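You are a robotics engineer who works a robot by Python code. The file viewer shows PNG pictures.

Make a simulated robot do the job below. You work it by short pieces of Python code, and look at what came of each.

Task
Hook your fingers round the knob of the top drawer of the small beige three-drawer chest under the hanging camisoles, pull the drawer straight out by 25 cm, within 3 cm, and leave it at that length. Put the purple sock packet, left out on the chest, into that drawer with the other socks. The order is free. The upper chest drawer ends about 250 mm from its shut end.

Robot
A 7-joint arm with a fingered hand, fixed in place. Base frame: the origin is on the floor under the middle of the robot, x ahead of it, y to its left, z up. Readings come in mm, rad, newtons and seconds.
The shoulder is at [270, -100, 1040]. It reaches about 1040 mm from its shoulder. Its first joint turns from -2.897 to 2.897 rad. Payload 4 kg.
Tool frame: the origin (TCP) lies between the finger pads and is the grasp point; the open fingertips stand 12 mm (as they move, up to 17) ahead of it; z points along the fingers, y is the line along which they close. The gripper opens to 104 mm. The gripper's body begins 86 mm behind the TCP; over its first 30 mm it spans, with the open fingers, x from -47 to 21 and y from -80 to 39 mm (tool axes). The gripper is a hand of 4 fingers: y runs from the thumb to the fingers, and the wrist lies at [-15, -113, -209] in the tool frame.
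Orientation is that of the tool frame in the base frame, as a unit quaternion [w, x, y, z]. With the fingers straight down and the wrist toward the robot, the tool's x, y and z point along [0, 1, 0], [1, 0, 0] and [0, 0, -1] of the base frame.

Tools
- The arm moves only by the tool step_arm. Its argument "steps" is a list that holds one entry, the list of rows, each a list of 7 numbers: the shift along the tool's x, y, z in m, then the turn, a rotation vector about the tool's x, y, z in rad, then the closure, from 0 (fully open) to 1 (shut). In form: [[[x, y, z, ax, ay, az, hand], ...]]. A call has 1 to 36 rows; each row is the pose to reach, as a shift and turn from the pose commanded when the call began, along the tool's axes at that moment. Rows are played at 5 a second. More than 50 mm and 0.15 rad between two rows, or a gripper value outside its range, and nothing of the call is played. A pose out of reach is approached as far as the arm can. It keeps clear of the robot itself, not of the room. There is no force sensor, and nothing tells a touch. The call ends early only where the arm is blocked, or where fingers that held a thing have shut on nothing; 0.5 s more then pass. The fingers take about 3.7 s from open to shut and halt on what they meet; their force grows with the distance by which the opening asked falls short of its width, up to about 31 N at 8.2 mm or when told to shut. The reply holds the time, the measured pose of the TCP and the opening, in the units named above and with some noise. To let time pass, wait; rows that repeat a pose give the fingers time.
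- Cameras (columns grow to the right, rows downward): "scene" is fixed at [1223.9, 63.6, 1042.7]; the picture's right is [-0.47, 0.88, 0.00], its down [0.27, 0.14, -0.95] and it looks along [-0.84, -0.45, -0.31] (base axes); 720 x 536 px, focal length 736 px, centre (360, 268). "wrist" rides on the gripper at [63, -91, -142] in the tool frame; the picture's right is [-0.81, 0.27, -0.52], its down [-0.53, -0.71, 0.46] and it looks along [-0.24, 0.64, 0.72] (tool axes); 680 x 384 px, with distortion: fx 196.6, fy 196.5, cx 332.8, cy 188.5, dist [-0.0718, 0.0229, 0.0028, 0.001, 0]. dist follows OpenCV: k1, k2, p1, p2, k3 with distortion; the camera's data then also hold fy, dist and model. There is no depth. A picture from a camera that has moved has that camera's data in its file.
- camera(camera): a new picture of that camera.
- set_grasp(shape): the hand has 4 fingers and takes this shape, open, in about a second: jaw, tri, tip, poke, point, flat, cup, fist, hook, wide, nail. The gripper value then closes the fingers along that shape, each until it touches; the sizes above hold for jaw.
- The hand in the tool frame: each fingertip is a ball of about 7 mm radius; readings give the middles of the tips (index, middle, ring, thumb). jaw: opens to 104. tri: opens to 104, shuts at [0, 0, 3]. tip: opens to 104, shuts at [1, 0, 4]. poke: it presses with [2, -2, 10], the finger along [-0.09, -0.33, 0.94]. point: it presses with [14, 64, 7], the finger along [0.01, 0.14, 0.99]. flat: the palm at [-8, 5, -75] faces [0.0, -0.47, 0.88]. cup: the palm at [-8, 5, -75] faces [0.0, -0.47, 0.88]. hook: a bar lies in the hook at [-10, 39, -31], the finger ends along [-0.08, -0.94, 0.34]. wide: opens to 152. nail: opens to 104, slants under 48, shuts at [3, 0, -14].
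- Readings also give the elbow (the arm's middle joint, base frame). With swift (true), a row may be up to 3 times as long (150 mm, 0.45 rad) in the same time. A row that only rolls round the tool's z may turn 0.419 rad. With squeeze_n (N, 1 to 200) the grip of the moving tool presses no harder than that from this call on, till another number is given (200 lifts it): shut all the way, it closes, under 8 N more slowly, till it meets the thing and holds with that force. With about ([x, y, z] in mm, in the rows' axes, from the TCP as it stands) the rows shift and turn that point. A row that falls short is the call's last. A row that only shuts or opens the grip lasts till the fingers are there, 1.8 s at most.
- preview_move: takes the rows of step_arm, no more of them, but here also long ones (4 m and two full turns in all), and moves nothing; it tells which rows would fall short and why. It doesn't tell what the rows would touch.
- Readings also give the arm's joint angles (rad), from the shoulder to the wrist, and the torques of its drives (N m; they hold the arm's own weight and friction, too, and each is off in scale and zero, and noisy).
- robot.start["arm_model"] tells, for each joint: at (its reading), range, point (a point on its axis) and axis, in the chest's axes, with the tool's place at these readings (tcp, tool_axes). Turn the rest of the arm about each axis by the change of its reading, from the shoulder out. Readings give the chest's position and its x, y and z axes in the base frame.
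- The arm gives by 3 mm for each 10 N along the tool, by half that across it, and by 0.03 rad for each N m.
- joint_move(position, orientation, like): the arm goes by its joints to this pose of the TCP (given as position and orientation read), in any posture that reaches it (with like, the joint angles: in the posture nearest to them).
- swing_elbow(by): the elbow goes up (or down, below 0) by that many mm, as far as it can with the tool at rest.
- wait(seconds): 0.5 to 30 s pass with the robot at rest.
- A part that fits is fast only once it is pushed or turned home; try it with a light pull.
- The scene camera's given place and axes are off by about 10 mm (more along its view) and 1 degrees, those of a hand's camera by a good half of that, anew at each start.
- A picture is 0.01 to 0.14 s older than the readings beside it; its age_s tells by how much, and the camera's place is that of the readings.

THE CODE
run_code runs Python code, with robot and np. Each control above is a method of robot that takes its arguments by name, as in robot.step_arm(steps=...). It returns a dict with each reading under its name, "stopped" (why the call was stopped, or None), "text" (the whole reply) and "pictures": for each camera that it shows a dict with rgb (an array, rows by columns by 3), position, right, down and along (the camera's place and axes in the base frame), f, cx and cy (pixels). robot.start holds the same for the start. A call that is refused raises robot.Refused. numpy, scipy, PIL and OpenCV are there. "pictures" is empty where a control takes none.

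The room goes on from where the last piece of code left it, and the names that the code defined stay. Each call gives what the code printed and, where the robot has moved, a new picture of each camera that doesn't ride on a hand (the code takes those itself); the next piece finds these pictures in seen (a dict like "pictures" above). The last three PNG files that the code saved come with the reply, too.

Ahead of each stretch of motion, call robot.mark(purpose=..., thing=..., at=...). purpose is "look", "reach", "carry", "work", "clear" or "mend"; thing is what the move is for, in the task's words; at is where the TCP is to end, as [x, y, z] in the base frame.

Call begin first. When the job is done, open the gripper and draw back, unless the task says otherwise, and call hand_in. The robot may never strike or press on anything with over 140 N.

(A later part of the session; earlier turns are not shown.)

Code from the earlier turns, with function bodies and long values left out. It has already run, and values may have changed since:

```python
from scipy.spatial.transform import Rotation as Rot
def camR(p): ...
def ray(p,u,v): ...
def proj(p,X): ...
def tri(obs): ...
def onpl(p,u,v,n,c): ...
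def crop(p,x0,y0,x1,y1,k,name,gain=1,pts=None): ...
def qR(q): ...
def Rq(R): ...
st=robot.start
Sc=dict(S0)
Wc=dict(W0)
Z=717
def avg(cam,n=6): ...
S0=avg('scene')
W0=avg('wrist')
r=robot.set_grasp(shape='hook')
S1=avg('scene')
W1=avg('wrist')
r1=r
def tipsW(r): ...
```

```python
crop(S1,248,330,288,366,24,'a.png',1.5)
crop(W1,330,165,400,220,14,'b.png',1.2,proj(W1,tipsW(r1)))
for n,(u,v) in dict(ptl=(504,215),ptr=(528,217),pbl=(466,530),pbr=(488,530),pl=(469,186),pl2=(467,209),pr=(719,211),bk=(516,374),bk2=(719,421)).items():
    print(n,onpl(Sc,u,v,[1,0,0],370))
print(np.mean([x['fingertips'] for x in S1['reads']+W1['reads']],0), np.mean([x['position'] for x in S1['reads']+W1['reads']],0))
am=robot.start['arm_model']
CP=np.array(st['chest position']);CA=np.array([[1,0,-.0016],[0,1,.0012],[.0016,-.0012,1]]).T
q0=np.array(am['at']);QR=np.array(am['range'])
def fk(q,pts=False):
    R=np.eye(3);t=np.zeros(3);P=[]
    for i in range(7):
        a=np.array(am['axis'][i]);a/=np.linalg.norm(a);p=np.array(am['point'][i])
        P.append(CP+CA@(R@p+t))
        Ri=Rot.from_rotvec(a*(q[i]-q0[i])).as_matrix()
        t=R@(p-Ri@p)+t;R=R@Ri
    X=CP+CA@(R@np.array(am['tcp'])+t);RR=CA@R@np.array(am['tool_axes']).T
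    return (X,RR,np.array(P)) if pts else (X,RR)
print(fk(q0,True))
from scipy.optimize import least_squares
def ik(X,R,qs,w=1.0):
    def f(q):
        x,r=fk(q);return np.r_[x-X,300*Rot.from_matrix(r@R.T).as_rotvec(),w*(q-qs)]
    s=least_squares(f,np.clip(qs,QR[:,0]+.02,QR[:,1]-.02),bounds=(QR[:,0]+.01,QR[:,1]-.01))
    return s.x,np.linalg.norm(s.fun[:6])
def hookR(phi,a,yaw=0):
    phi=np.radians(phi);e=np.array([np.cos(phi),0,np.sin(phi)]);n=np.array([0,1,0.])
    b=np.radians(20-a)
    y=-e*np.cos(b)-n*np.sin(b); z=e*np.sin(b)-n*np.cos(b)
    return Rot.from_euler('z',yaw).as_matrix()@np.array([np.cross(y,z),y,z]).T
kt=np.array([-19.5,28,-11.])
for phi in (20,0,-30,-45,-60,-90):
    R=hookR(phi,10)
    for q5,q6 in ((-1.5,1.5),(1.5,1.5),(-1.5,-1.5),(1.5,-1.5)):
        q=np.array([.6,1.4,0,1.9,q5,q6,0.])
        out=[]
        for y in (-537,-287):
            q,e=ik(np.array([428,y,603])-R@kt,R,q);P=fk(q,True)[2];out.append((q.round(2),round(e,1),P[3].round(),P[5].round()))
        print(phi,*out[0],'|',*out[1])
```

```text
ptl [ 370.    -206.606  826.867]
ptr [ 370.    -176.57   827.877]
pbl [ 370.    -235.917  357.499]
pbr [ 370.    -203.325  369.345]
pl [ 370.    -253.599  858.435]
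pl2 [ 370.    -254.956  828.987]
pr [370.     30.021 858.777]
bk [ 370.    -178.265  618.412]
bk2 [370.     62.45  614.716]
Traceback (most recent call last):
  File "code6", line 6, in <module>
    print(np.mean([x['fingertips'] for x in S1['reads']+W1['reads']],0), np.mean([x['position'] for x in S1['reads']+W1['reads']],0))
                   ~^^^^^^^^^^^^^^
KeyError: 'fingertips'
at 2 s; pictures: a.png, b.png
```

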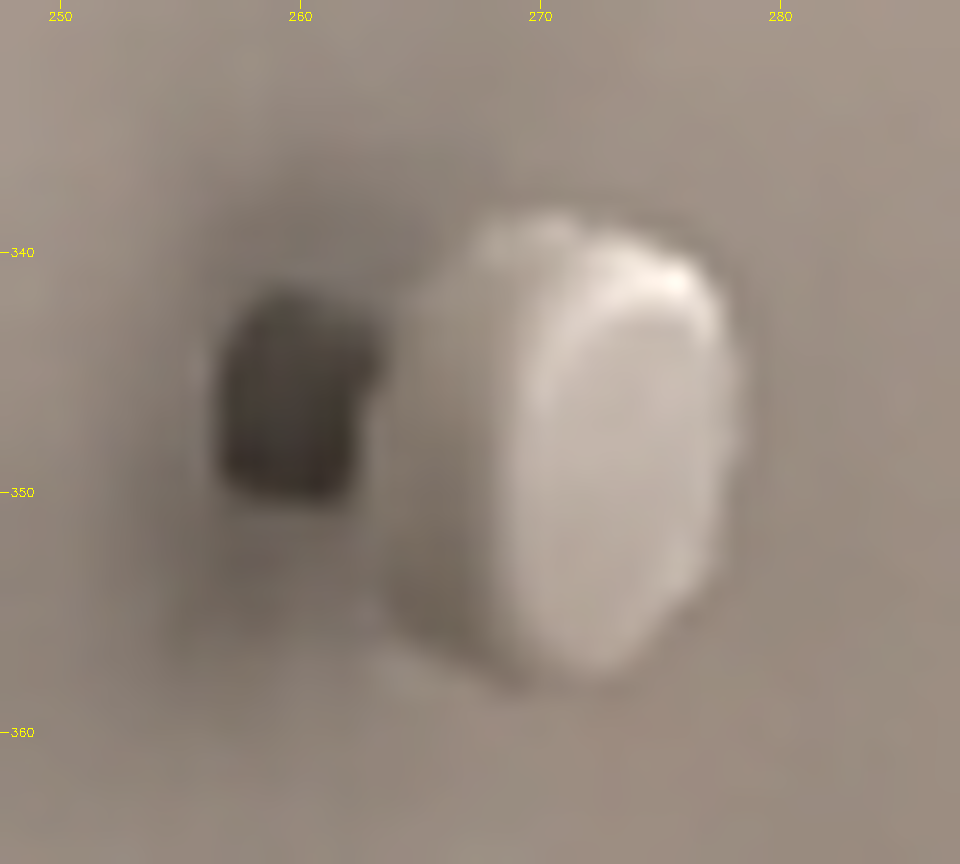

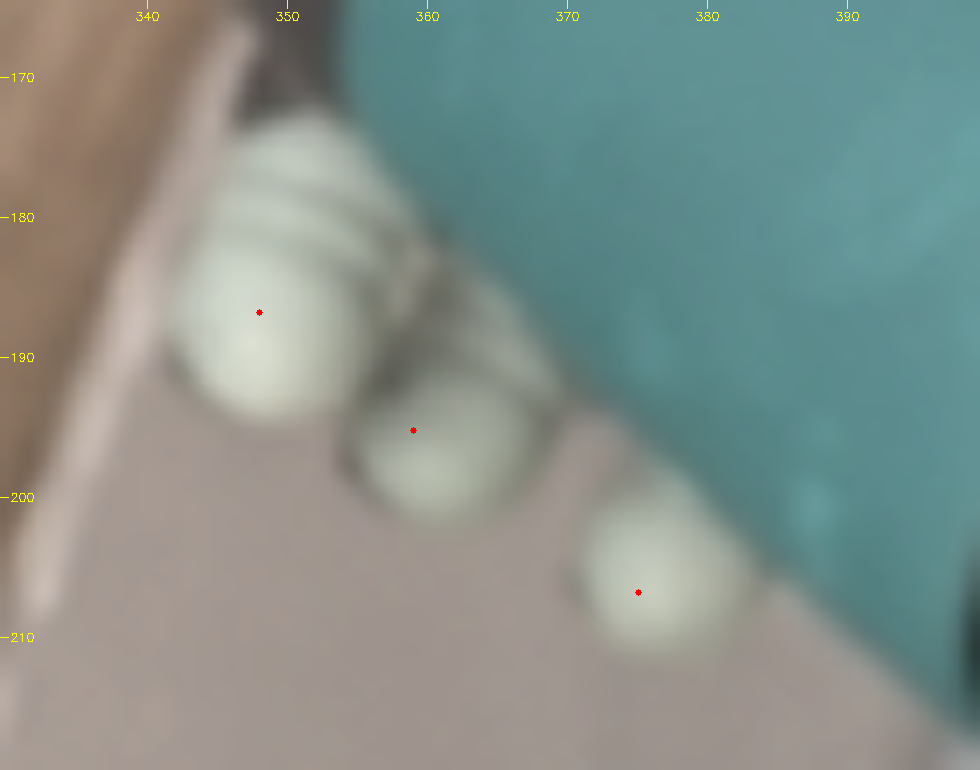

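```python
am=robot.start['arm_model']
CP=np.array(st['chest position']);CA=np.array([[1,0,-.0016],[0,1,.0012],[.0016,-.0012,1]]).T
q0=np.array(am['at']);QR=np.array(am['range'])
def fk(q,pts=False):
    R=np.eye(3);t=np.zeros(3);P=[]
    for i in range(7):
        a=np.array(am['axis'][i]);a/=np.linalg.norm(a);p=np.array(am['point'][i])
        P.append(CP+CA@(R@p+t))
        Ri=Rot.from_rotvec(a*(q[i]-q0[i])).as_matrix()
        t=R@(p-Ri@p)+t;R=R@Ri
    X=CP+CA@(R@np.array(am['tcp'])+t);RR=CA@R@np.array(am['tool_axes']).T
    return (X,RR,np.array(P)) if pts else (X,RR)
print(fk(q0,True))
from scipy.optimize import least_squares
def ik(X,R,qs,w=1.0):
    def f(q):
        x,r=fk(q);return np.r_[x-X,300*Rot.from_matrix(r@R.T).as_rotvec(),w*(q-qs),3*q[2]]
    s=least_squares(f,np.clip(qs,QR[:,0]+.02,QR[:,1]-.02),bounds=(QR[:,0]+.01,QR[:,1]-.01),max_nfev=60)
    return s.x,np.linalg.norm(s.fun[:6])
def hookR(phi,a,yaw=0):
    phi=np.radians(phi);e=np.array([np.cos(phi),0,np.sin(phi)]);n=np.array([0,1,0.])
    b=np.radians(20-a)
    y=-e*np.cos(b)-n*np.sin(b); z=e*np.sin(b)-n*np.cos(b)
    return Rot.from_euler('z',yaw).as_matrix()@np.array([np.cross(y,z),y,z]).T
kt=np.array([-19.5,28,-11.])
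for phi in (20,0,-30,-45,-60,-90):
    R=hookR(phi,10)
    for q5,q6 in ((-1.5,1.5),(1.5,1.5),(-1.5,-1.5),(1.5,-1.5)):
        q=np.array([.6,1.4,0,1.9,q5,q6,0.])
        out=[]
        for y in (-537,-287):
            q,e=ik(np.array([428,y,603])-R@kt,R,q);P=fk(q,True)[2];out.append((q.round(2),round(e,1),P[3].round(),P[5].round()))
        print(phi,*out[0],'|',*out[1])
```

```text
(array([ 693.929, -244.172,  931.131]), array([[ 0.,  1.,  0.],
       [ 1., -0.,  0.],
       [-0.,  0., -1.]]), array([[ 269.872,  -99.429,  895.783],
       [ 269.902,  -99.401, 1039.784],
       [ 293.301, -111.551, 1164.232],
       [ 382.753, -157.79 , 1446.335],
       [ 467.018, -200.989, 1361.948],
       [ 580.364, -259.123, 1140.296],
       [ 622.574, -259.156, 1084.328]]))
20 [ 0.64  1.55 -0.05  1.94 -1.83  1.44 -0.9 ] 0.0 [ 609. -356. 1010.] [ 525. -317.  643.] | [ 0.07  1.62  0.13  2.09 -1.28  1.35 -0.67] 0.0 [ 691. -125.  978.] [525. -67. 643.]
20 [ 0.05  1.73 -0.53  1.94  1.71 -0.75  2.28] 0.1 [ 682. -140.  938.] [ 525. -317.  643.] | [-0.18  1.61 -0.04  2.09  2.03 -1.09  2.37] 0.0 [685. -25. 983.] [525. -67. 643.]
20 [ 0.29  1.62 -0.34  1.94 -1.61  1.05 -0.84] 0.0 [ 670. -234.  982.] [ 525. -317.  643.] | [-0.07  1.61  0.03  2.09 -1.19  1.2  -0.72] 0.0 [691. -67. 983.] [525. -67. 643.]
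20 [ 0.76  1.55  0.05  1.94  1.24 -1.57  2.2 ] 0.0 [ 578. -392. 1010.] [ 525. -317.  643.] | [ 0.13  1.63  0.17  2.09  1.83 -1.41  2.49] 0.0 [ 688. -146.  975.] [525. -67. 643.]
0 [ 0.62  1.63 -0.06  1.84 -1.73  1.56 -1.25] 0.0 [ 611. -347.  976.] [ 533. -317.  607.] | [ 0.07  1.69  0.13  1.98 -1.18  1.48 -1.03] 0.0 [ 685. -125.  949.] [533. -67. 607.]
0 [ 0.11  1.77 -0.47  1.84  1.82 -0.98  1.87] 0.1 [ 674. -162.  922.] [ 533. -317.  608.] | [-0.16  1.68 -0.02  1.98  2.13 -1.26  1.99] 0.0 [682. -36. 954.] [533. -67. 608.]
0 [ 2.05  2.05  0.77  1.96 -0.46 -2.    0.55] 101.1 [ 128. -435.  819.] [ 450. -360.  635.] | [ 2.58  2.05  0.15  2.44 -1.15 -2.    0.31] 217.3 [ -29. -297.  809.] [ 294. -139.  691.]
0 [ 0.7   1.62  0.01  1.84  1.35 -1.65  1.88] 0.0 [ 592. -371.  977.] [ 533. -317.  608.] | [ 0.11  1.7   0.15  1.98  1.94 -1.52  2.13] 0.0 [ 684. -139.  947.] [533. -67. 608.]
-30 [ 0.61  1.76 -0.08  1.7  -1.69  1.77 -1.71] 0.0 [ 604. -336.  923.] [ 521. -317.  554.] | [ 0.08  1.82  0.13  1.85 -1.13  1.72 -1.5 ] 0.0 [ 670. -127.  897.] [521. -67. 554.]
-30 [ 0.37  1.8  -0.27  1.7  -1.48  1.5  -1.71] 0.0 [ 643. -256.  907.] [ 521. -317.  554.] | [-0.03  1.81  0.06  1.85 -1.05  1.61 -1.56] 0.0 [672. -83. 901.] [521. -67. 554.]
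-30 [ 2.07  2.05  0.7   1.91 -0.71 -2.   -0.  ] 114.3 [ 120. -430.  817.] [ 427. -361.  607.] | [ 2.56  2.05  0.13  2.36 -1.38 -2.   -0.26] 222.8 [ -27. -299.  809.] [ 283. -142.  660.]
-30 [ 0.68  1.75 -0.03  1.7   1.39 -1.84  1.42] 0.0 [ 589. -357.  924.] [ 521. -317.  554.] | [ 0.12  1.82  0.15  1.85  1.99 -1.75  1.66] 0.0 [ 668. -140.  895.] [521. -67. 554.]
-45 [ 0.6   1.82 -0.11  1.66 -1.71  1.85 -1.93] 0.0 [ 598. -331.  898.] [ 505. -317.  532.] | [ 0.09  1.88  0.13  1.8  -1.14  1.83 -1.72] 0.0 [ 660. -128.  872.] [505. -67. 532.]
-45 [ 0.35  1.87 -0.3   1.66 -1.48  1.58 -1.93] 0.0 [ 636. -247.  880.] [ 505. -317.  532.] | [-0.04  1.87  0.05  1.8  -1.06  1.71 -1.78] 0.0 [662. -80. 876.] [505. -67. 532.]
-45 [ 2.07  2.05  0.66  1.88 -0.84 -2.   -0.28] 110.8 [ 118. -429.  816.] [ 415. -359.  593.] | [ 2.52  2.05  0.13  2.31 -1.47 -2.   -0.53] 217.4 [ -19. -312.  809.] [ 280. -147.  645.]
-45 [ 0.68  1.81 -0.05  1.66  1.36 -1.94  1.19] 0.0 [ 581. -355.  901.] [ 505. -317.  532.] | [ 0.13  1.89  0.15  1.8   1.97 -1.88  1.44] 0.0 [ 658. -144.  869.] [505. -67. 532.]
-60 [ 0.6   1.87 -0.14  1.63 -1.74  1.93 -2.15] 0.0 [ 592. -325.  877.] [ 484. -317.  514.] | [ 0.09  1.94  0.13  1.78 -1.18  1.94 -1.93] 0.0 [ 649. -130.  849.] [484. -67. 514.]
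-60 [2.07 2.05 0.62 1.86 2.2  2.   2.6 ] 101.4 [ 119. -429.  816.] [ 404. -355.  579.] | [2.46 2.05 0.13 2.27 1.61 2.   2.34] 207.1 [  -6. -328.  809.] [ 278. -152.  631.]
-60 [ 2.07  2.05  0.62  1.86 -0.94 -2.   -0.54] 101.3 [ 119. -429.  816.] [ 404. -355.  579.] | [ 2.46  2.05  0.13  2.27 -1.53 -2.   -0.8 ] 207.1 [  -6. -328.  809.] [ 278. -152.  631.]
-60 [ 0.66  1.86 -0.1   1.63  1.33 -2.    0.97] 0.0 [ 579. -345.  880.] [ 484. -317.  514.] | [ 0.13  1.95  0.15  1.78  1.94 -1.98  1.23] 0.0 [ 647. -144.  847.] [484. -67. 514.]
-90 [ 0.55  1.96 -0.24  1.64 -1.83  2.   -2.57] 0.0 [ 587. -305.  843.] [ 432. -317.  498.] | [-0.01  2.03  0.07  1.78 -1.23  2.   -2.4 ] 0.0 [633. -92. 818.] [432. -67. 498.]
-90 [2.03 2.05 0.53 1.81 2.06 2.   2.12] 67.6 [ 127. -431.  814.] [ 384. -343.  551.] | [2.33 2.05 0.12 2.21 1.55 2.   1.83] 175.3 [  26. -362.  809.] [ 274. -157.  611.]
-90 [ 2.03  2.05  0.53  1.81 -1.08 -2.   -1.02] 67.6 [ 127. -431.  814.] [ 384. -343.  551.] | [ 2.33  2.05  0.12  2.21 -1.59 -2.   -1.31] 175.3 [  26. -362.  809.] [ 274. -157.  611.]
-90 [ 0.55  1.96 -0.24  1.64  1.31 -2.    0.57] 0.0 [ 587. -306.  843.] [ 433. -317.  498.] | [-0.01  2.03  0.07  1.78  1.91 -2.    0.75] 0.0 [633. -93. 818.] [433. -67. 498.]
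at 2 s; pictures: none, as the robot has not moved
```

```python
tm=np.array([-10.1,38.7,-9.2]);tr=np.array([-29.2,34.6,-12.6]);ti=np.array([7.1,33.5,-15.7]);tt=np.array([49.6,49,-41.9])
u_t=(tm-tr)/np.linalg.norm(tm-tr);e_t=np.array([-.08,-.94,.34]);e_t-=u_t*(e_t@u_t);e_t/=np.linalg.norm(e_t);n_t=np.cross(u_t,e_t)
mid_t=(tm+tr)/2
def hookR2(phi,a):
    B=np.array([e_t,n_t,u_t])
    return Rot.from_euler('y',-phi,degrees=True).as_matrix()@Rot.from_euler('z',-a,degrees=True).as_matrix()@B
RH=hookR2(10,7);print(RH)
K=np.array([428,-545,603.])
Xpre=K+np.array([-32,75,-5])-RH@mid_t
qpre,e=ik(Xpre,RH,np.array([.5,1.63,0,1.84,-1.6,1.5,-1.25]));print(Xpre,qpre,e)
qc=np.array(r1['joint angles'])
HP=np.array([tm,tr,ti,tt,[15,70,-40],[-38,68,-40],[-10,74,-35],[63,-91,-142],[-15,-113,-209]])
WPOS=np.array([63,-91,-142.]);WR=qR(r1['orientation']).T@camR(W1)
def wcam(X,R):
    P=dict(W1);M=R@WR;P.update(position=X+R@WPOS,right=M[:,0],down=M[:,1],along=M[:,2]);return P
for s in np.linspace(0,1,11):
    X,R,P=fk(qc+(qpre-qc)*s,True);H=X+HP@R.T
    print(round(s,1),X.round(),'min',H.min(0).round(),'elb',P[3].round(),proj(wcam(X,R),[K,[558,-632,745],[558,-700,950]]).round().tolist())
Xend=K+np.array([-8,258,-1])-RH@mid_t
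print((Xend+HP@RH.T).round())
```

```text
[[-0.014 -0.971  0.237]
 [ 0.219 -0.234 -0.947]
 [ 0.976  0.039  0.216]]
[ 433.912 -467.44   618.107] [ 0.515  1.796 -0.041  1.822 -1.578  1.752 -0.984] 0.001864461361507042
0.0 [ 694. -245.  931.] min [ 581. -283.  940.] elb [ 383. -158. 1446.] [[335.0, 512.0], [440.0, 436.0], [920.0, 812.0]]
0.1 [ 671. -298.  866.] min [ 606. -322.  868.] elb [ 438. -188. 1421.] [[281.0, 410.0], [390.0, 388.0], [680.0, 666.0]]
0.2 [ 638. -346.  811.] min [ 598. -364.  803.] elb [ 489. -215. 1386.] [[255.0, 339.0], [365.0, 355.0], [584.0, 649.0]]
0.3 [ 600. -390.  768.] min [ 582. -401.  738.] elb [ 534. -241. 1343.] [[250.0, 280.0], [355.0, 333.0], [522.0, 698.0]]
0.4 [ 561. -426.  735.] min [ 562. -432.  685.] elb [ 572. -263. 1292.] [[262.0, 233.0], [354.0, 324.0], [449.0, 804.0]]
0.5 [ 527. -455.  710.] min [ 514. -457.  644.] elb [ 603. -281. 1234.] [[287.0, 202.0], [353.0, 331.0], [320.0, 940.0]]
0.6 [ 498. -476.  692.] min [ 463. -475.  616.] elb [ 625. -295. 1172.] [[317.0, 189.0], [341.0, 350.0], [125.0, 979.0]]
0.7 [ 475. -489.  676.] min [ 422. -486.  592.] elb [ 638. -304. 1106.] [[342.0, 194.0], [309.0, 368.0], [-18.0, 794.0]]
0.8 [ 458. -491.  659.] min [ 394. -489.  579.] elb [ 641. -308. 1039.] [[355.0, 210.0], [261.0, 369.0], [-21.0, 523.0]]
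0.9 [ 445. -485.  640.] min [ 371. -484.  575.] elb [ 636. -306.  972.] [[350.0, 229.0], [214.0, 340.0], [36.0, 338.0]]
1.0 [ 434. -467.  618.] min [ 354. -470.  554.] elb [ 621. -300.  906.] [[332.0, 239.0], [190.0, 289.0], [94.0, 232.0]]
[[ 418. -287.  612.]
 [ 422. -287.  592.]
 [ 422. -276.  627.]
 [ 400. -245.  663.]
 [ 380. -260.  631.]
 [ 383. -271.  579.]
 [ 378. -271.  608.]
 [ 512. -115.  649.]
 [ 518.  -63.  558.]]
at 2 s; pictures: none, as the robot has not moved
```

```python
from scipy.spatial.transform import Slerp
cmdX=np.array([696.9,-245.8,929.8]);cmdR=qR([-0.001,0.707,0.707,0.001])
def rows_of(poses,g):
    gs=np.broadcast_to(g,len(poses))
    return [[*(cmdR.T@(X-cmdX)/1000).tolist(),*Rot.from_matrix(cmdR.T@R).as_rotvec().tolist(),float(gg)] for (X,R),gg in zip(poses,gs)]
def chk(poses):
    ps=[(cmdX,cmdR)]+list(poses)
    return max(np.linalg.norm(a[0]-b[0]) for a,b in zip(ps,ps[1:])),max(Rot.from_matrix(a[1].T@b[1]).magnitude() for a,b in zip(ps,ps[1:]))
def go(poses,g,**kw):
    global cmdX,cmdR
    r=robot.step_arm(steps=[rows_of(poses,g)],**kw)
    print(r['text'].split('chest position')[0])
    if r['stopped']: 
        print('STOPPED',r['stopped']);cmdX=np.array(r['position']);cmdR=qR(r['orientation'])
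    else: cmdX,cmdR=np.array(poses[-1][0]),poses[-1][1]
    print('err',np.array(r['position'])-poses[-1][0],Rot.from_matrix(qR(r['orientation'])@poses[-1][1].T).as_rotvec())
    return r
N=28;path=[]
Xf0,Rf0=fk(qc)
for i in range(1,N+1):
    s=i/N;X,R=fk(qc+(qpre-qc)*s)
    X=X+(cmdX-Xf0)*(1-s)+np.array([0,32,0])*np.sin(np.pi*s**1.6)
    path.append((X,R))
print(chk(path),np.array([p[0] for p in path]).round()[::3])
pv=robot.preview_move(steps=[rows_of(path,0)]);print(pv['text'])
```

```text
(np.float64(31.58697024382461), 0.1300369037770995) [[ 690. -265.  905.]
 [ 660. -316.  840.]
 [ 621. -359.  787.]
 [ 579. -394.  747.]
 [ 540. -421.  717.]
 [ 506. -441.  696.]
 [ 480. -455.  679.]
 [ 461. -465.  661.]
 [ 446. -470.  641.]
 [ 434. -467.  618.]]
would fall short: row 27, 28 (row 27: the arm would meet the robot's body; short by 2.0 mm and 1.292 rad; another posture of the arm reaches the last pose)
fingertips at the last pose, as now bent (base frame): [[395.0, -458.0, 625.0], [392.0, -470.0, 610.0], [396.0, -469.0, 590.0], [373.0, -428.0, 661.0]]
at 2 s; pictures: scene
```

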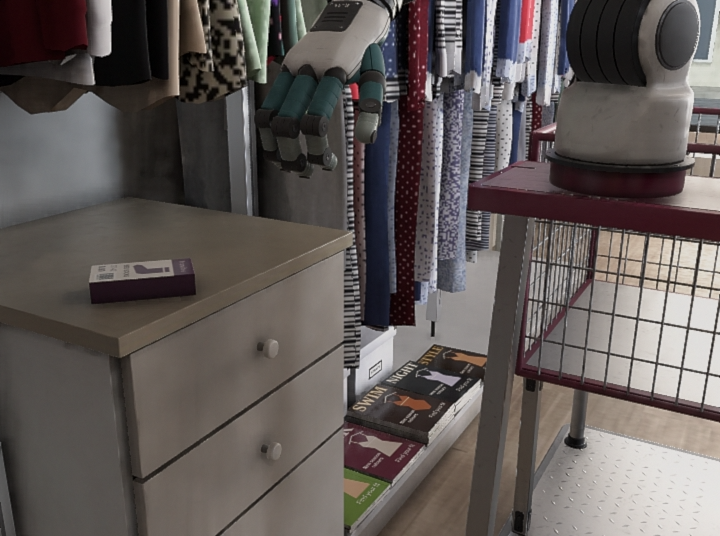

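```python
def rows_of(poses,g):
    gs=np.broadcast_to(g,len(poses));out=[];prev=np.zeros(3)
    for (X,R),gg in zip(poses,gs):
        v=Rot.from_matrix(cmdR.T@R).as_rotvec();n=np.linalg.norm(v)
        if n>1e-6:
            v2=v*(1-2*np.pi/n)
            if np.linalg.norm(v2-prev)<np.linalg.norm(v-prev): v=v2
        prev=v;out.append([*(cmdR.T@(X-cmdX)/1000).tolist(),*v.tolist(),float(gg)])
    return out
print([round(np.linalg.norm(r[3:6]),2) for r in rows_of(path,0)])
ext=[(K+np.array(d)-RH@mid_t,RH) for d in ([-30,8,-5],[-8,8,-1],[-8,130,-1],[-8,265,-1],[-24,258,-4],[-24,290,-4])]
pv=robot.preview_move(steps=[rows_of(path+ext,0)]);print(pv['text'])
```

```text
[np.float64(0.11), np.float64(0.23), np.float64(0.34), np.float64(0.45), np.float64(0.57), np.float64(0.69), np.float64(0.8), np.float64(0.92), np.float64(1.04), np.float64(1.16), np.float64(1.28), np.float64(1.4), np.float64(1.52), np.float64(1.64), np.float64(1.77), np.float64(1.89), np.float64(2.01), np.float64(2.13), np.float64(2.25), np.float64(2.37), np.float64(2.49), np.float64(2.61), np.float64(2.73), np.float64(2.85), np.float64(2.97), np.float64(3.09), np.float64(3.2), np.float64(3.32)]
every row is in reach
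fingertips at the last pose, as now bent (base frame): [[403.0, -243.0, 626.0], [400.0, -255.0, 610.0], [404.0, -254.0, 590.0], [381.0, -213.0, 662.0]]
at 2 s; pictures: scene
```

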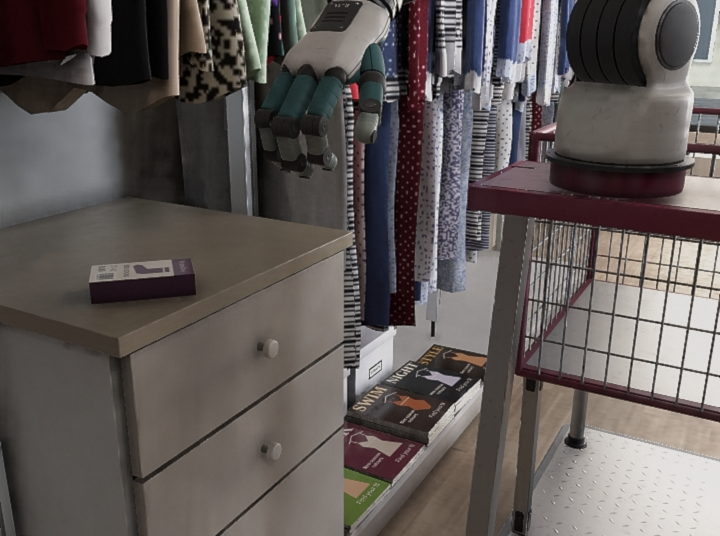

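```python
robot.mark(purpose='reach',thing='knob of the top drawer',at=(K+np.array([-8,8,-1])-RH@mid_t).round().tolist())
r2=go(path[:12],0)
S2=avg('scene',4);W2=avg('wrist',4)
crop(W2,0,0,680,384,2,'a.png',1,proj(W2,[K,[626.8,-652.3,745],[538.7,-559.5,745],[690,-538,717],[171,-533,717]]))
```

```text
time: 4.6
position: [550.0, -412.0, 725.3]
orientation: [-0.142, 0.336, 0.745, -0.559]
grip_width: 39.6
shape: hook
fingertips: [[7.0, 33.1, -17.4], [-9.3, 37.1, -10.8], [-28.8, 30.8, -15.7], [49.3, 48.9, -41.7]]
joint angles: [0.408, 0.883, -0.052, 2.197, -1.429, 0.565, 0.18]
joint torques: [-0.28, -23.08, 0.09, -0.72, -0.02, 0.42, 0.05]
elbow: [596.0, -241.6, 1278.8]
joints allow a turn about the tool's z of: [4.363, -3.316]

err [-2.582  0.621 -0.859] [-0.005 -0.    -0.002]
at 5 s; pictures: scene, a.png
```

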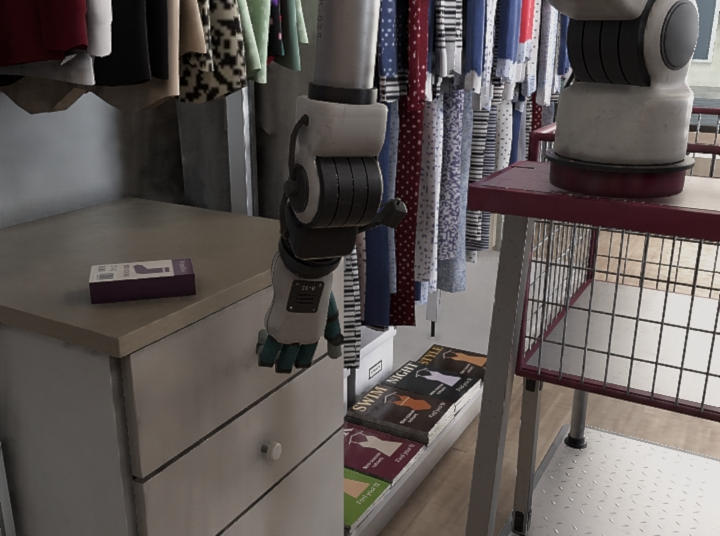

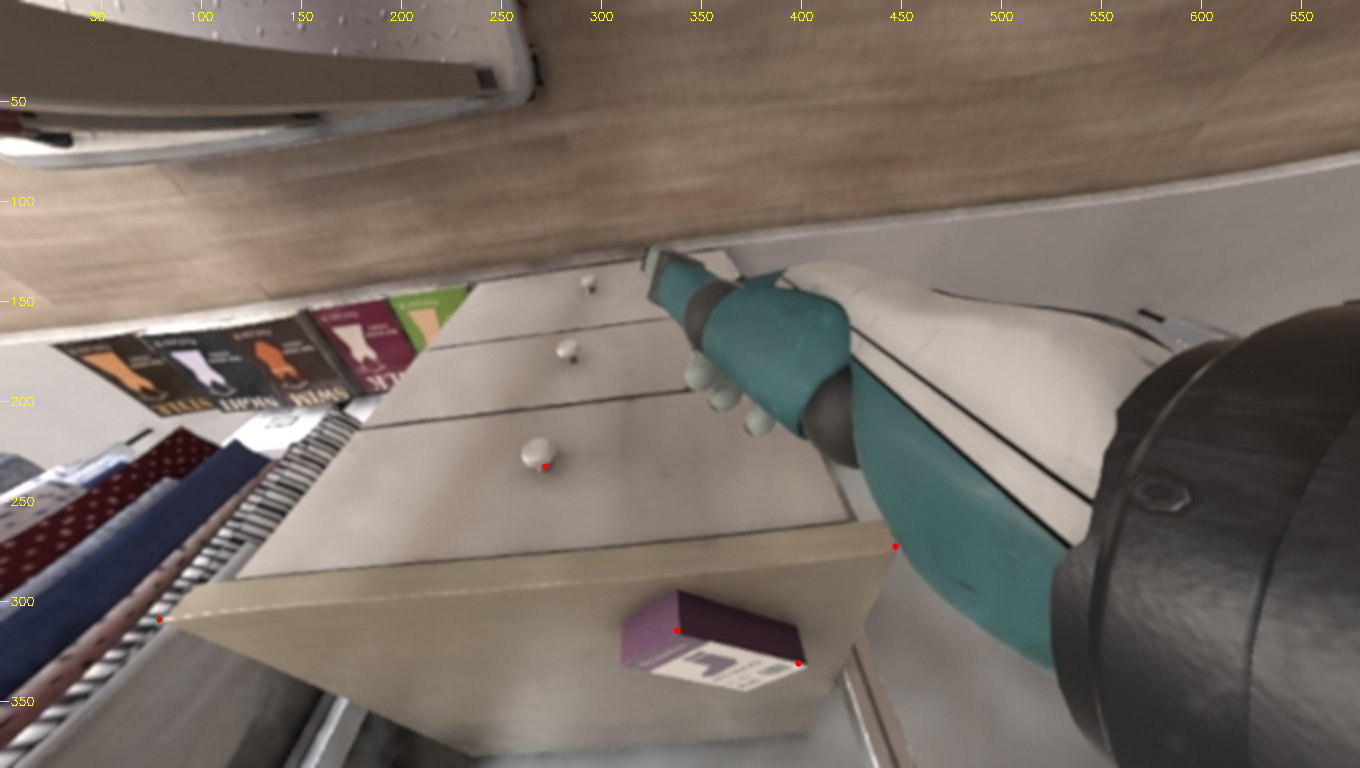

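```python
r3=go(path[12:],0)
S3=avg('scene',4);W3=avg('wrist',4)
crop(W3,0,0,680,384,2,'a.png',1,proj(W3,[K,[626.8,-652.3,745],[538.7,-559.5,745],[690,-538,717],[171,-533,717]]))
crop(W3,300,165,400,265,10,'b.png',1,proj(W3,np.r_[[K,K+[0,26,0]],tipsW(r3)]))
crop(S3,240,290,380,400,8,'c.png',1.5,proj(Sc,np.r_[[K,K+[0,26,0]],tipsW(r3)]))
```

```text
time: 8.9
position: [432.1, -467.2, 619.6]
orientation: [0.493, 0.501, -0.376, 0.604]
grip_width: 39.6
shape: hook
fingertips: [[7.0, 33.1, -17.4], [-9.3, 37.1, -10.8], [-28.8, 30.8, -15.7], [49.3, 48.9, -41.7]]
joint angles: [0.197, 1.836, -0.243, 1.836, -1.342, 1.408, -1.014]
joint torques: [0.54, -21.22, -3.73, 4.56, 0.47, 0.96, -0.05]
elbow: [659.8, -189.4, 894.1]
joints allow a turn about the tool's z of: [2.443, -0.873]

err [-1.813  0.24   1.492] [ 0.     0.001 -0.003]
at 9 s; pictures: scene, a.png, b.png, c.png
```

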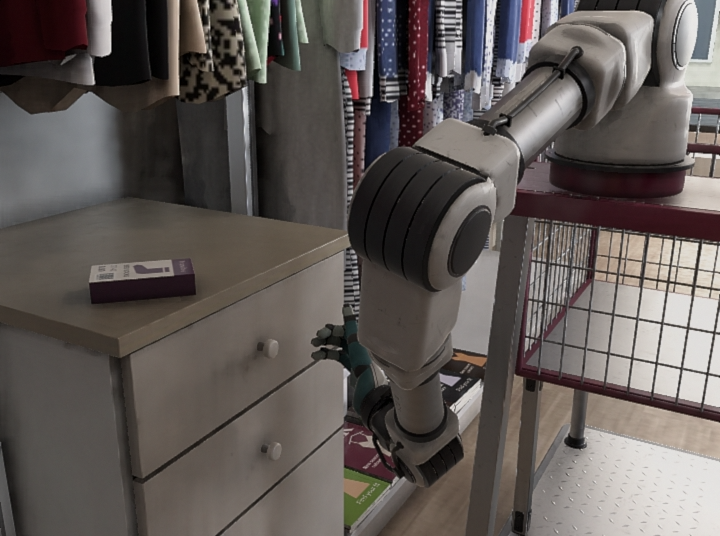

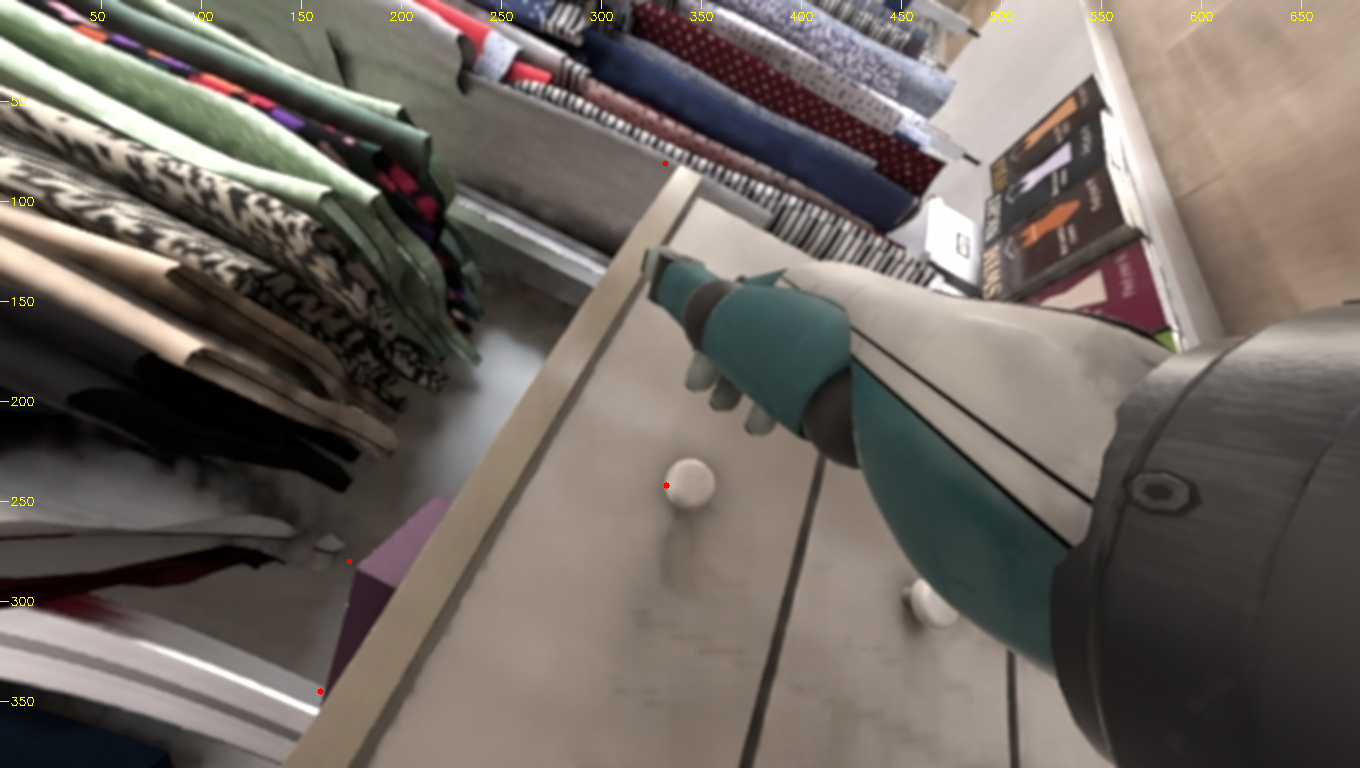

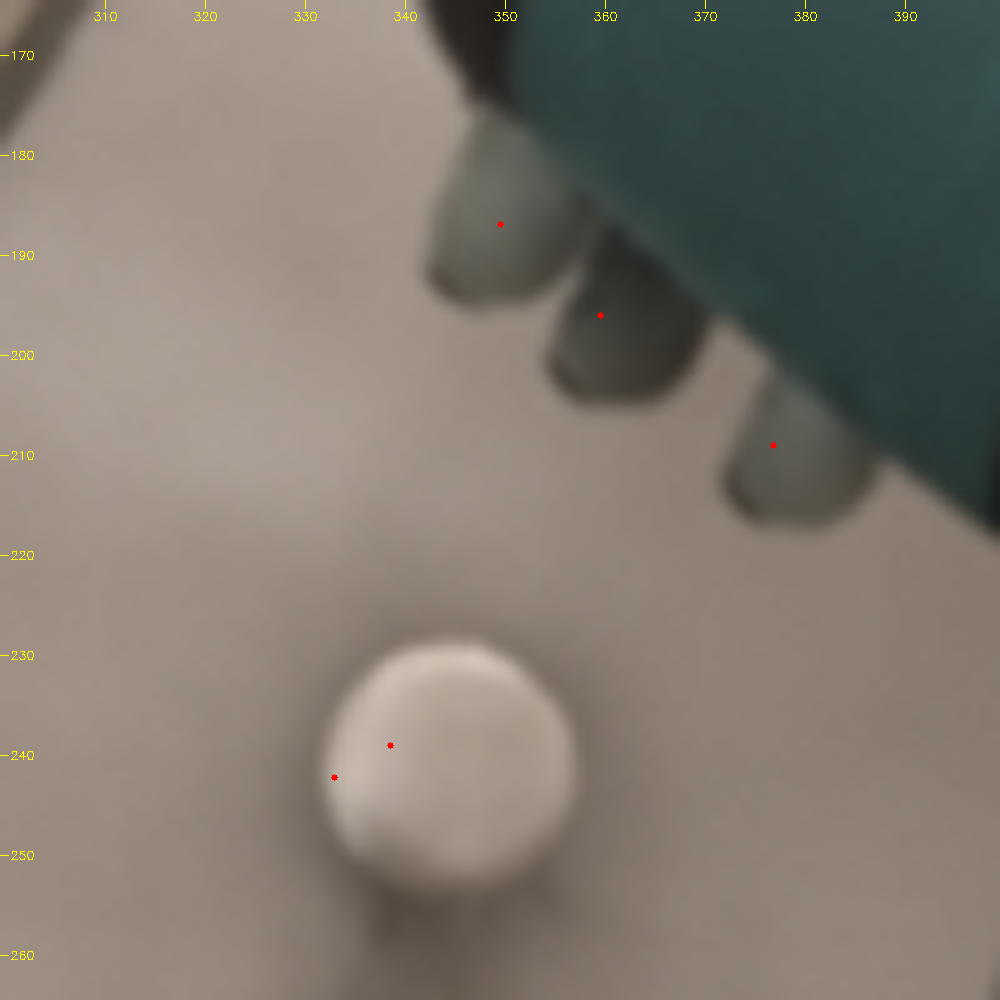

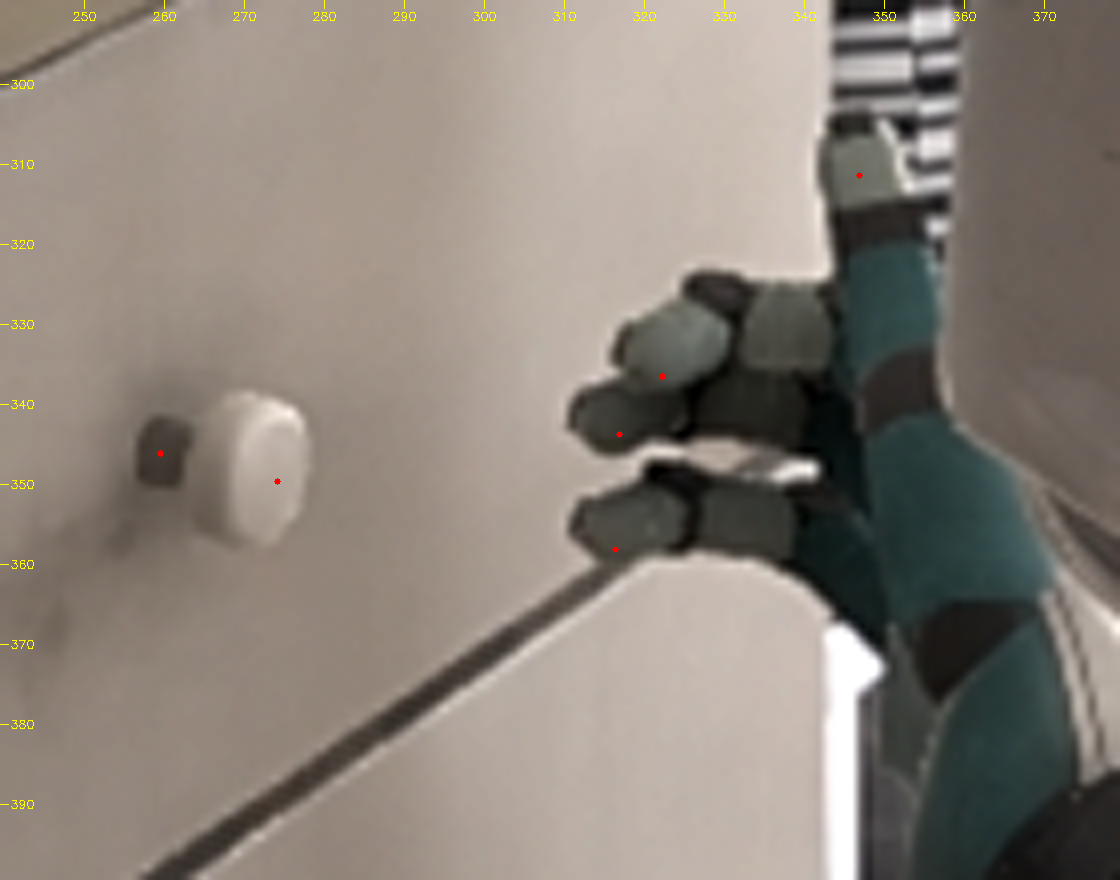

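```python
crop(W2,240,125,320,245,9,'a.png',1.1)
crop(W2,295,245,465,355,8,'b.png',1.2)
crop(W2,65,160,245,325,7,'c.png',1.1)
```

```text
at 9 s; pictures: a.png, b.png, c.png
```

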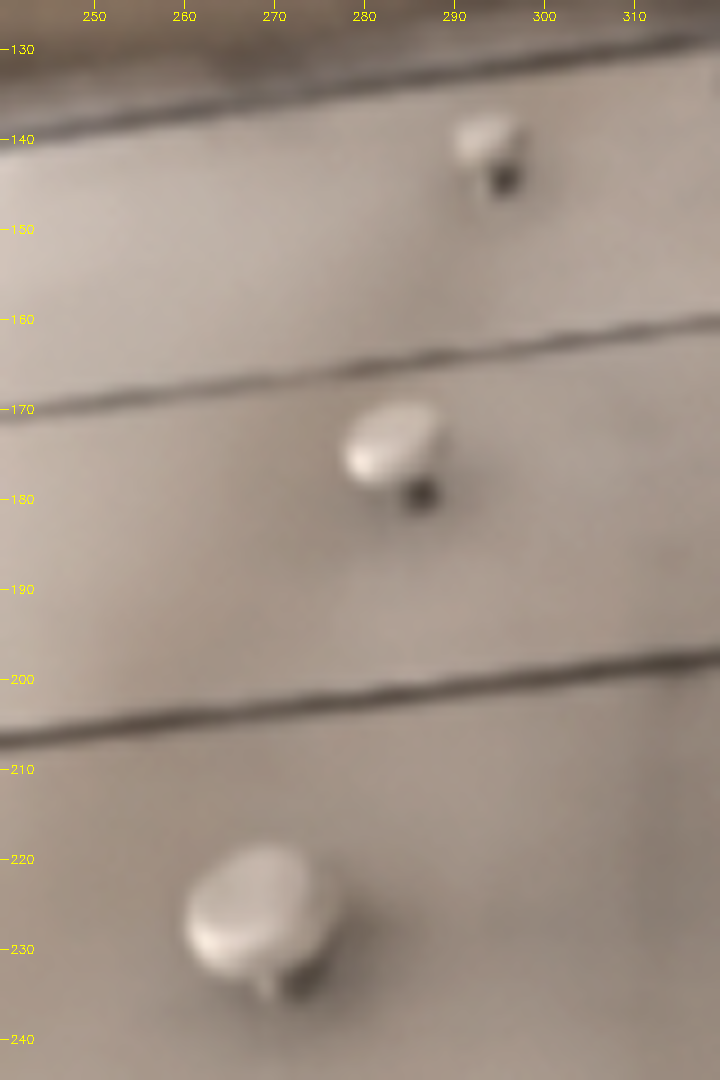

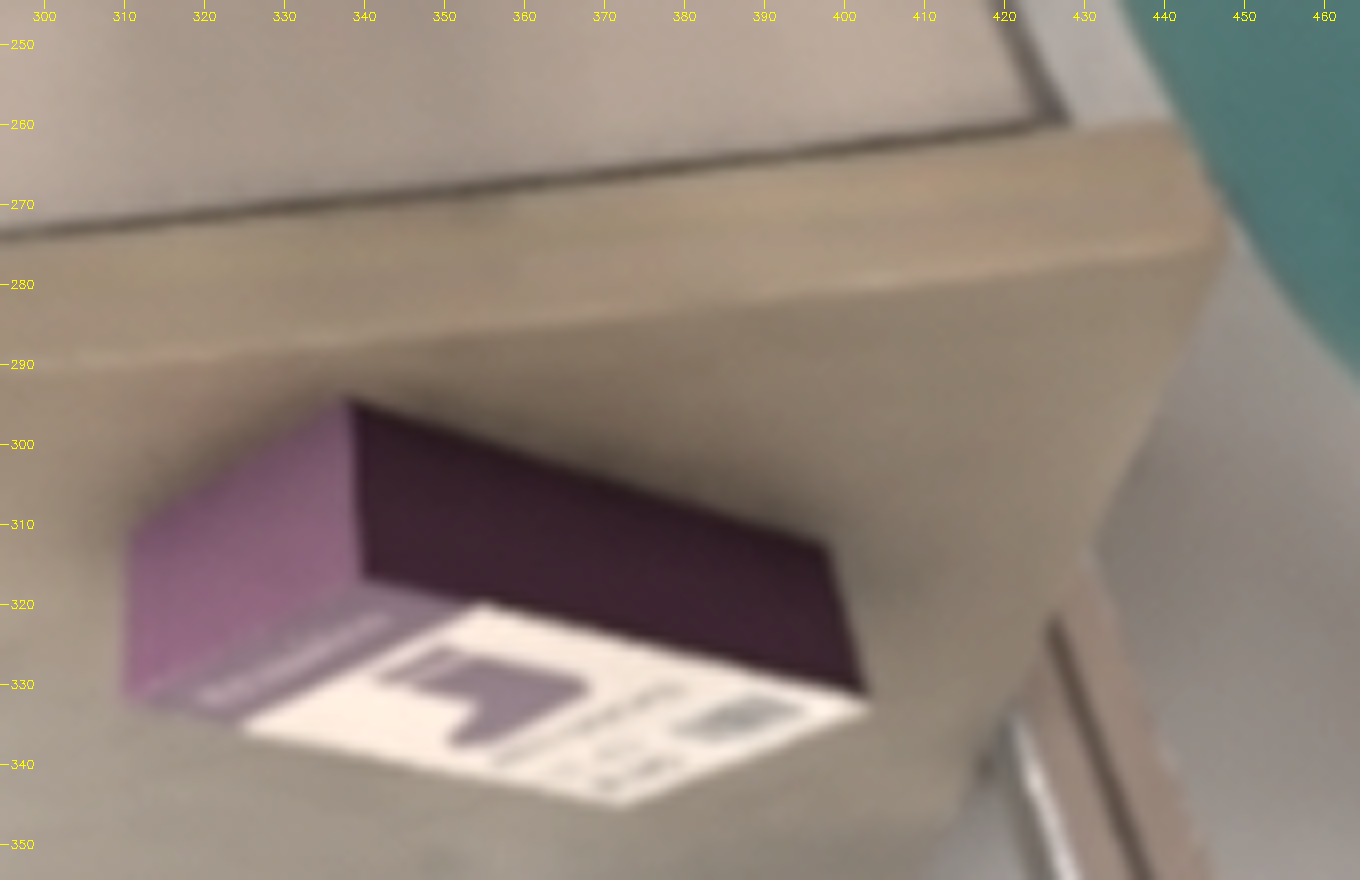

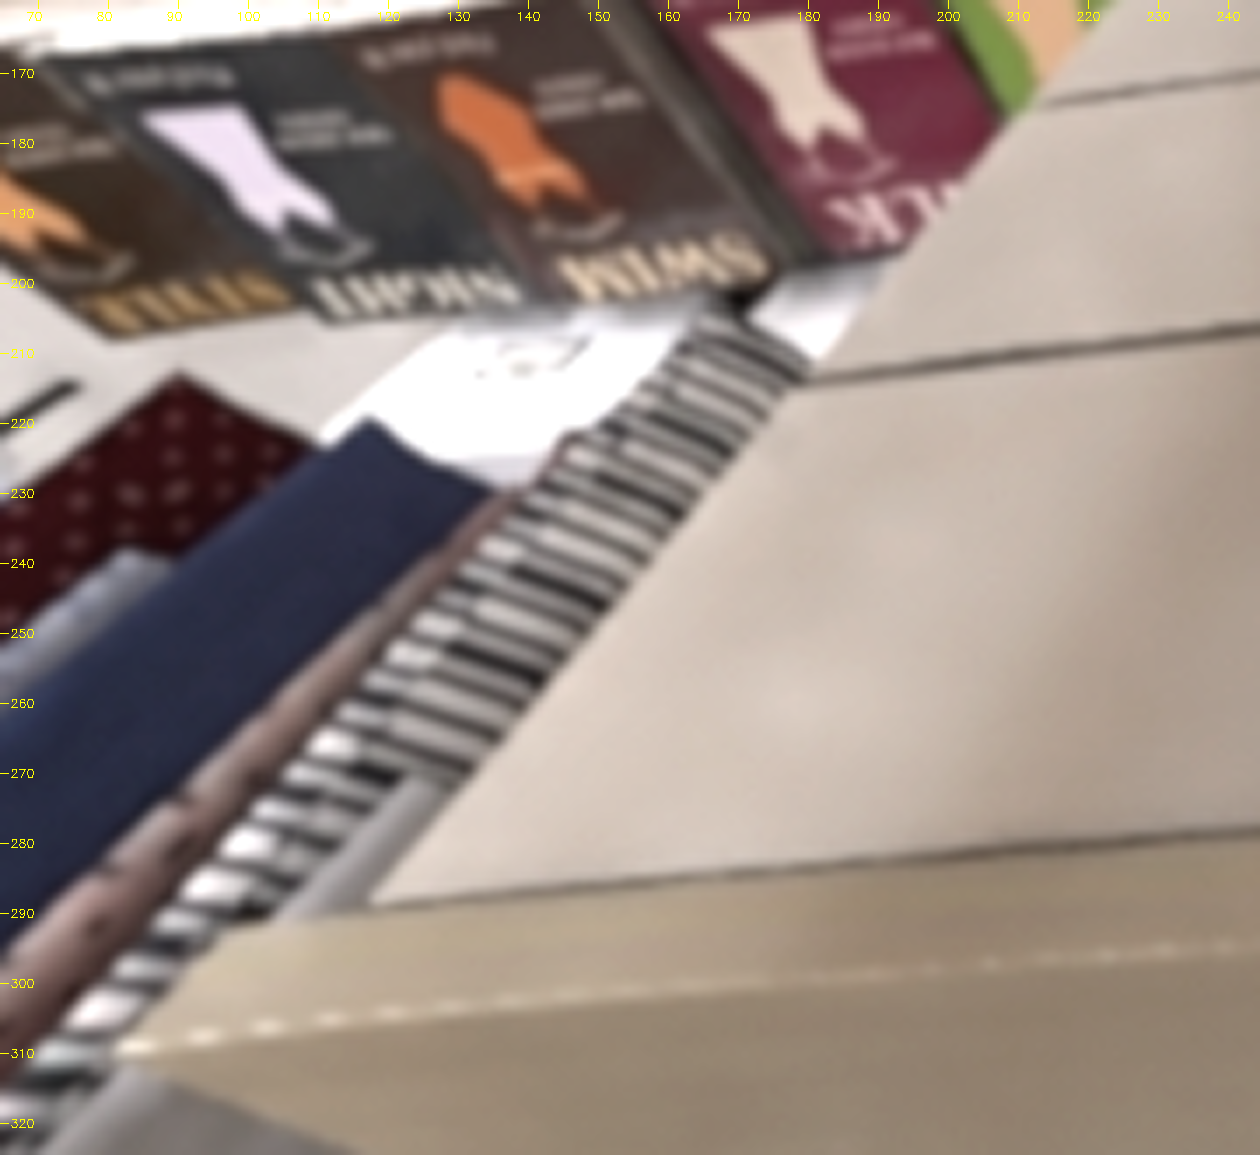

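```python
crop(W3,140,235,250,370,8,'a.png',1.3)
crop(W3,320,70,380,120,12,'b.png',1.1)
crop(W1,280,315,420,360,9,'c.png',1.1)
```

```text
at 9 s; pictures: a.png, b.png, c.png
```

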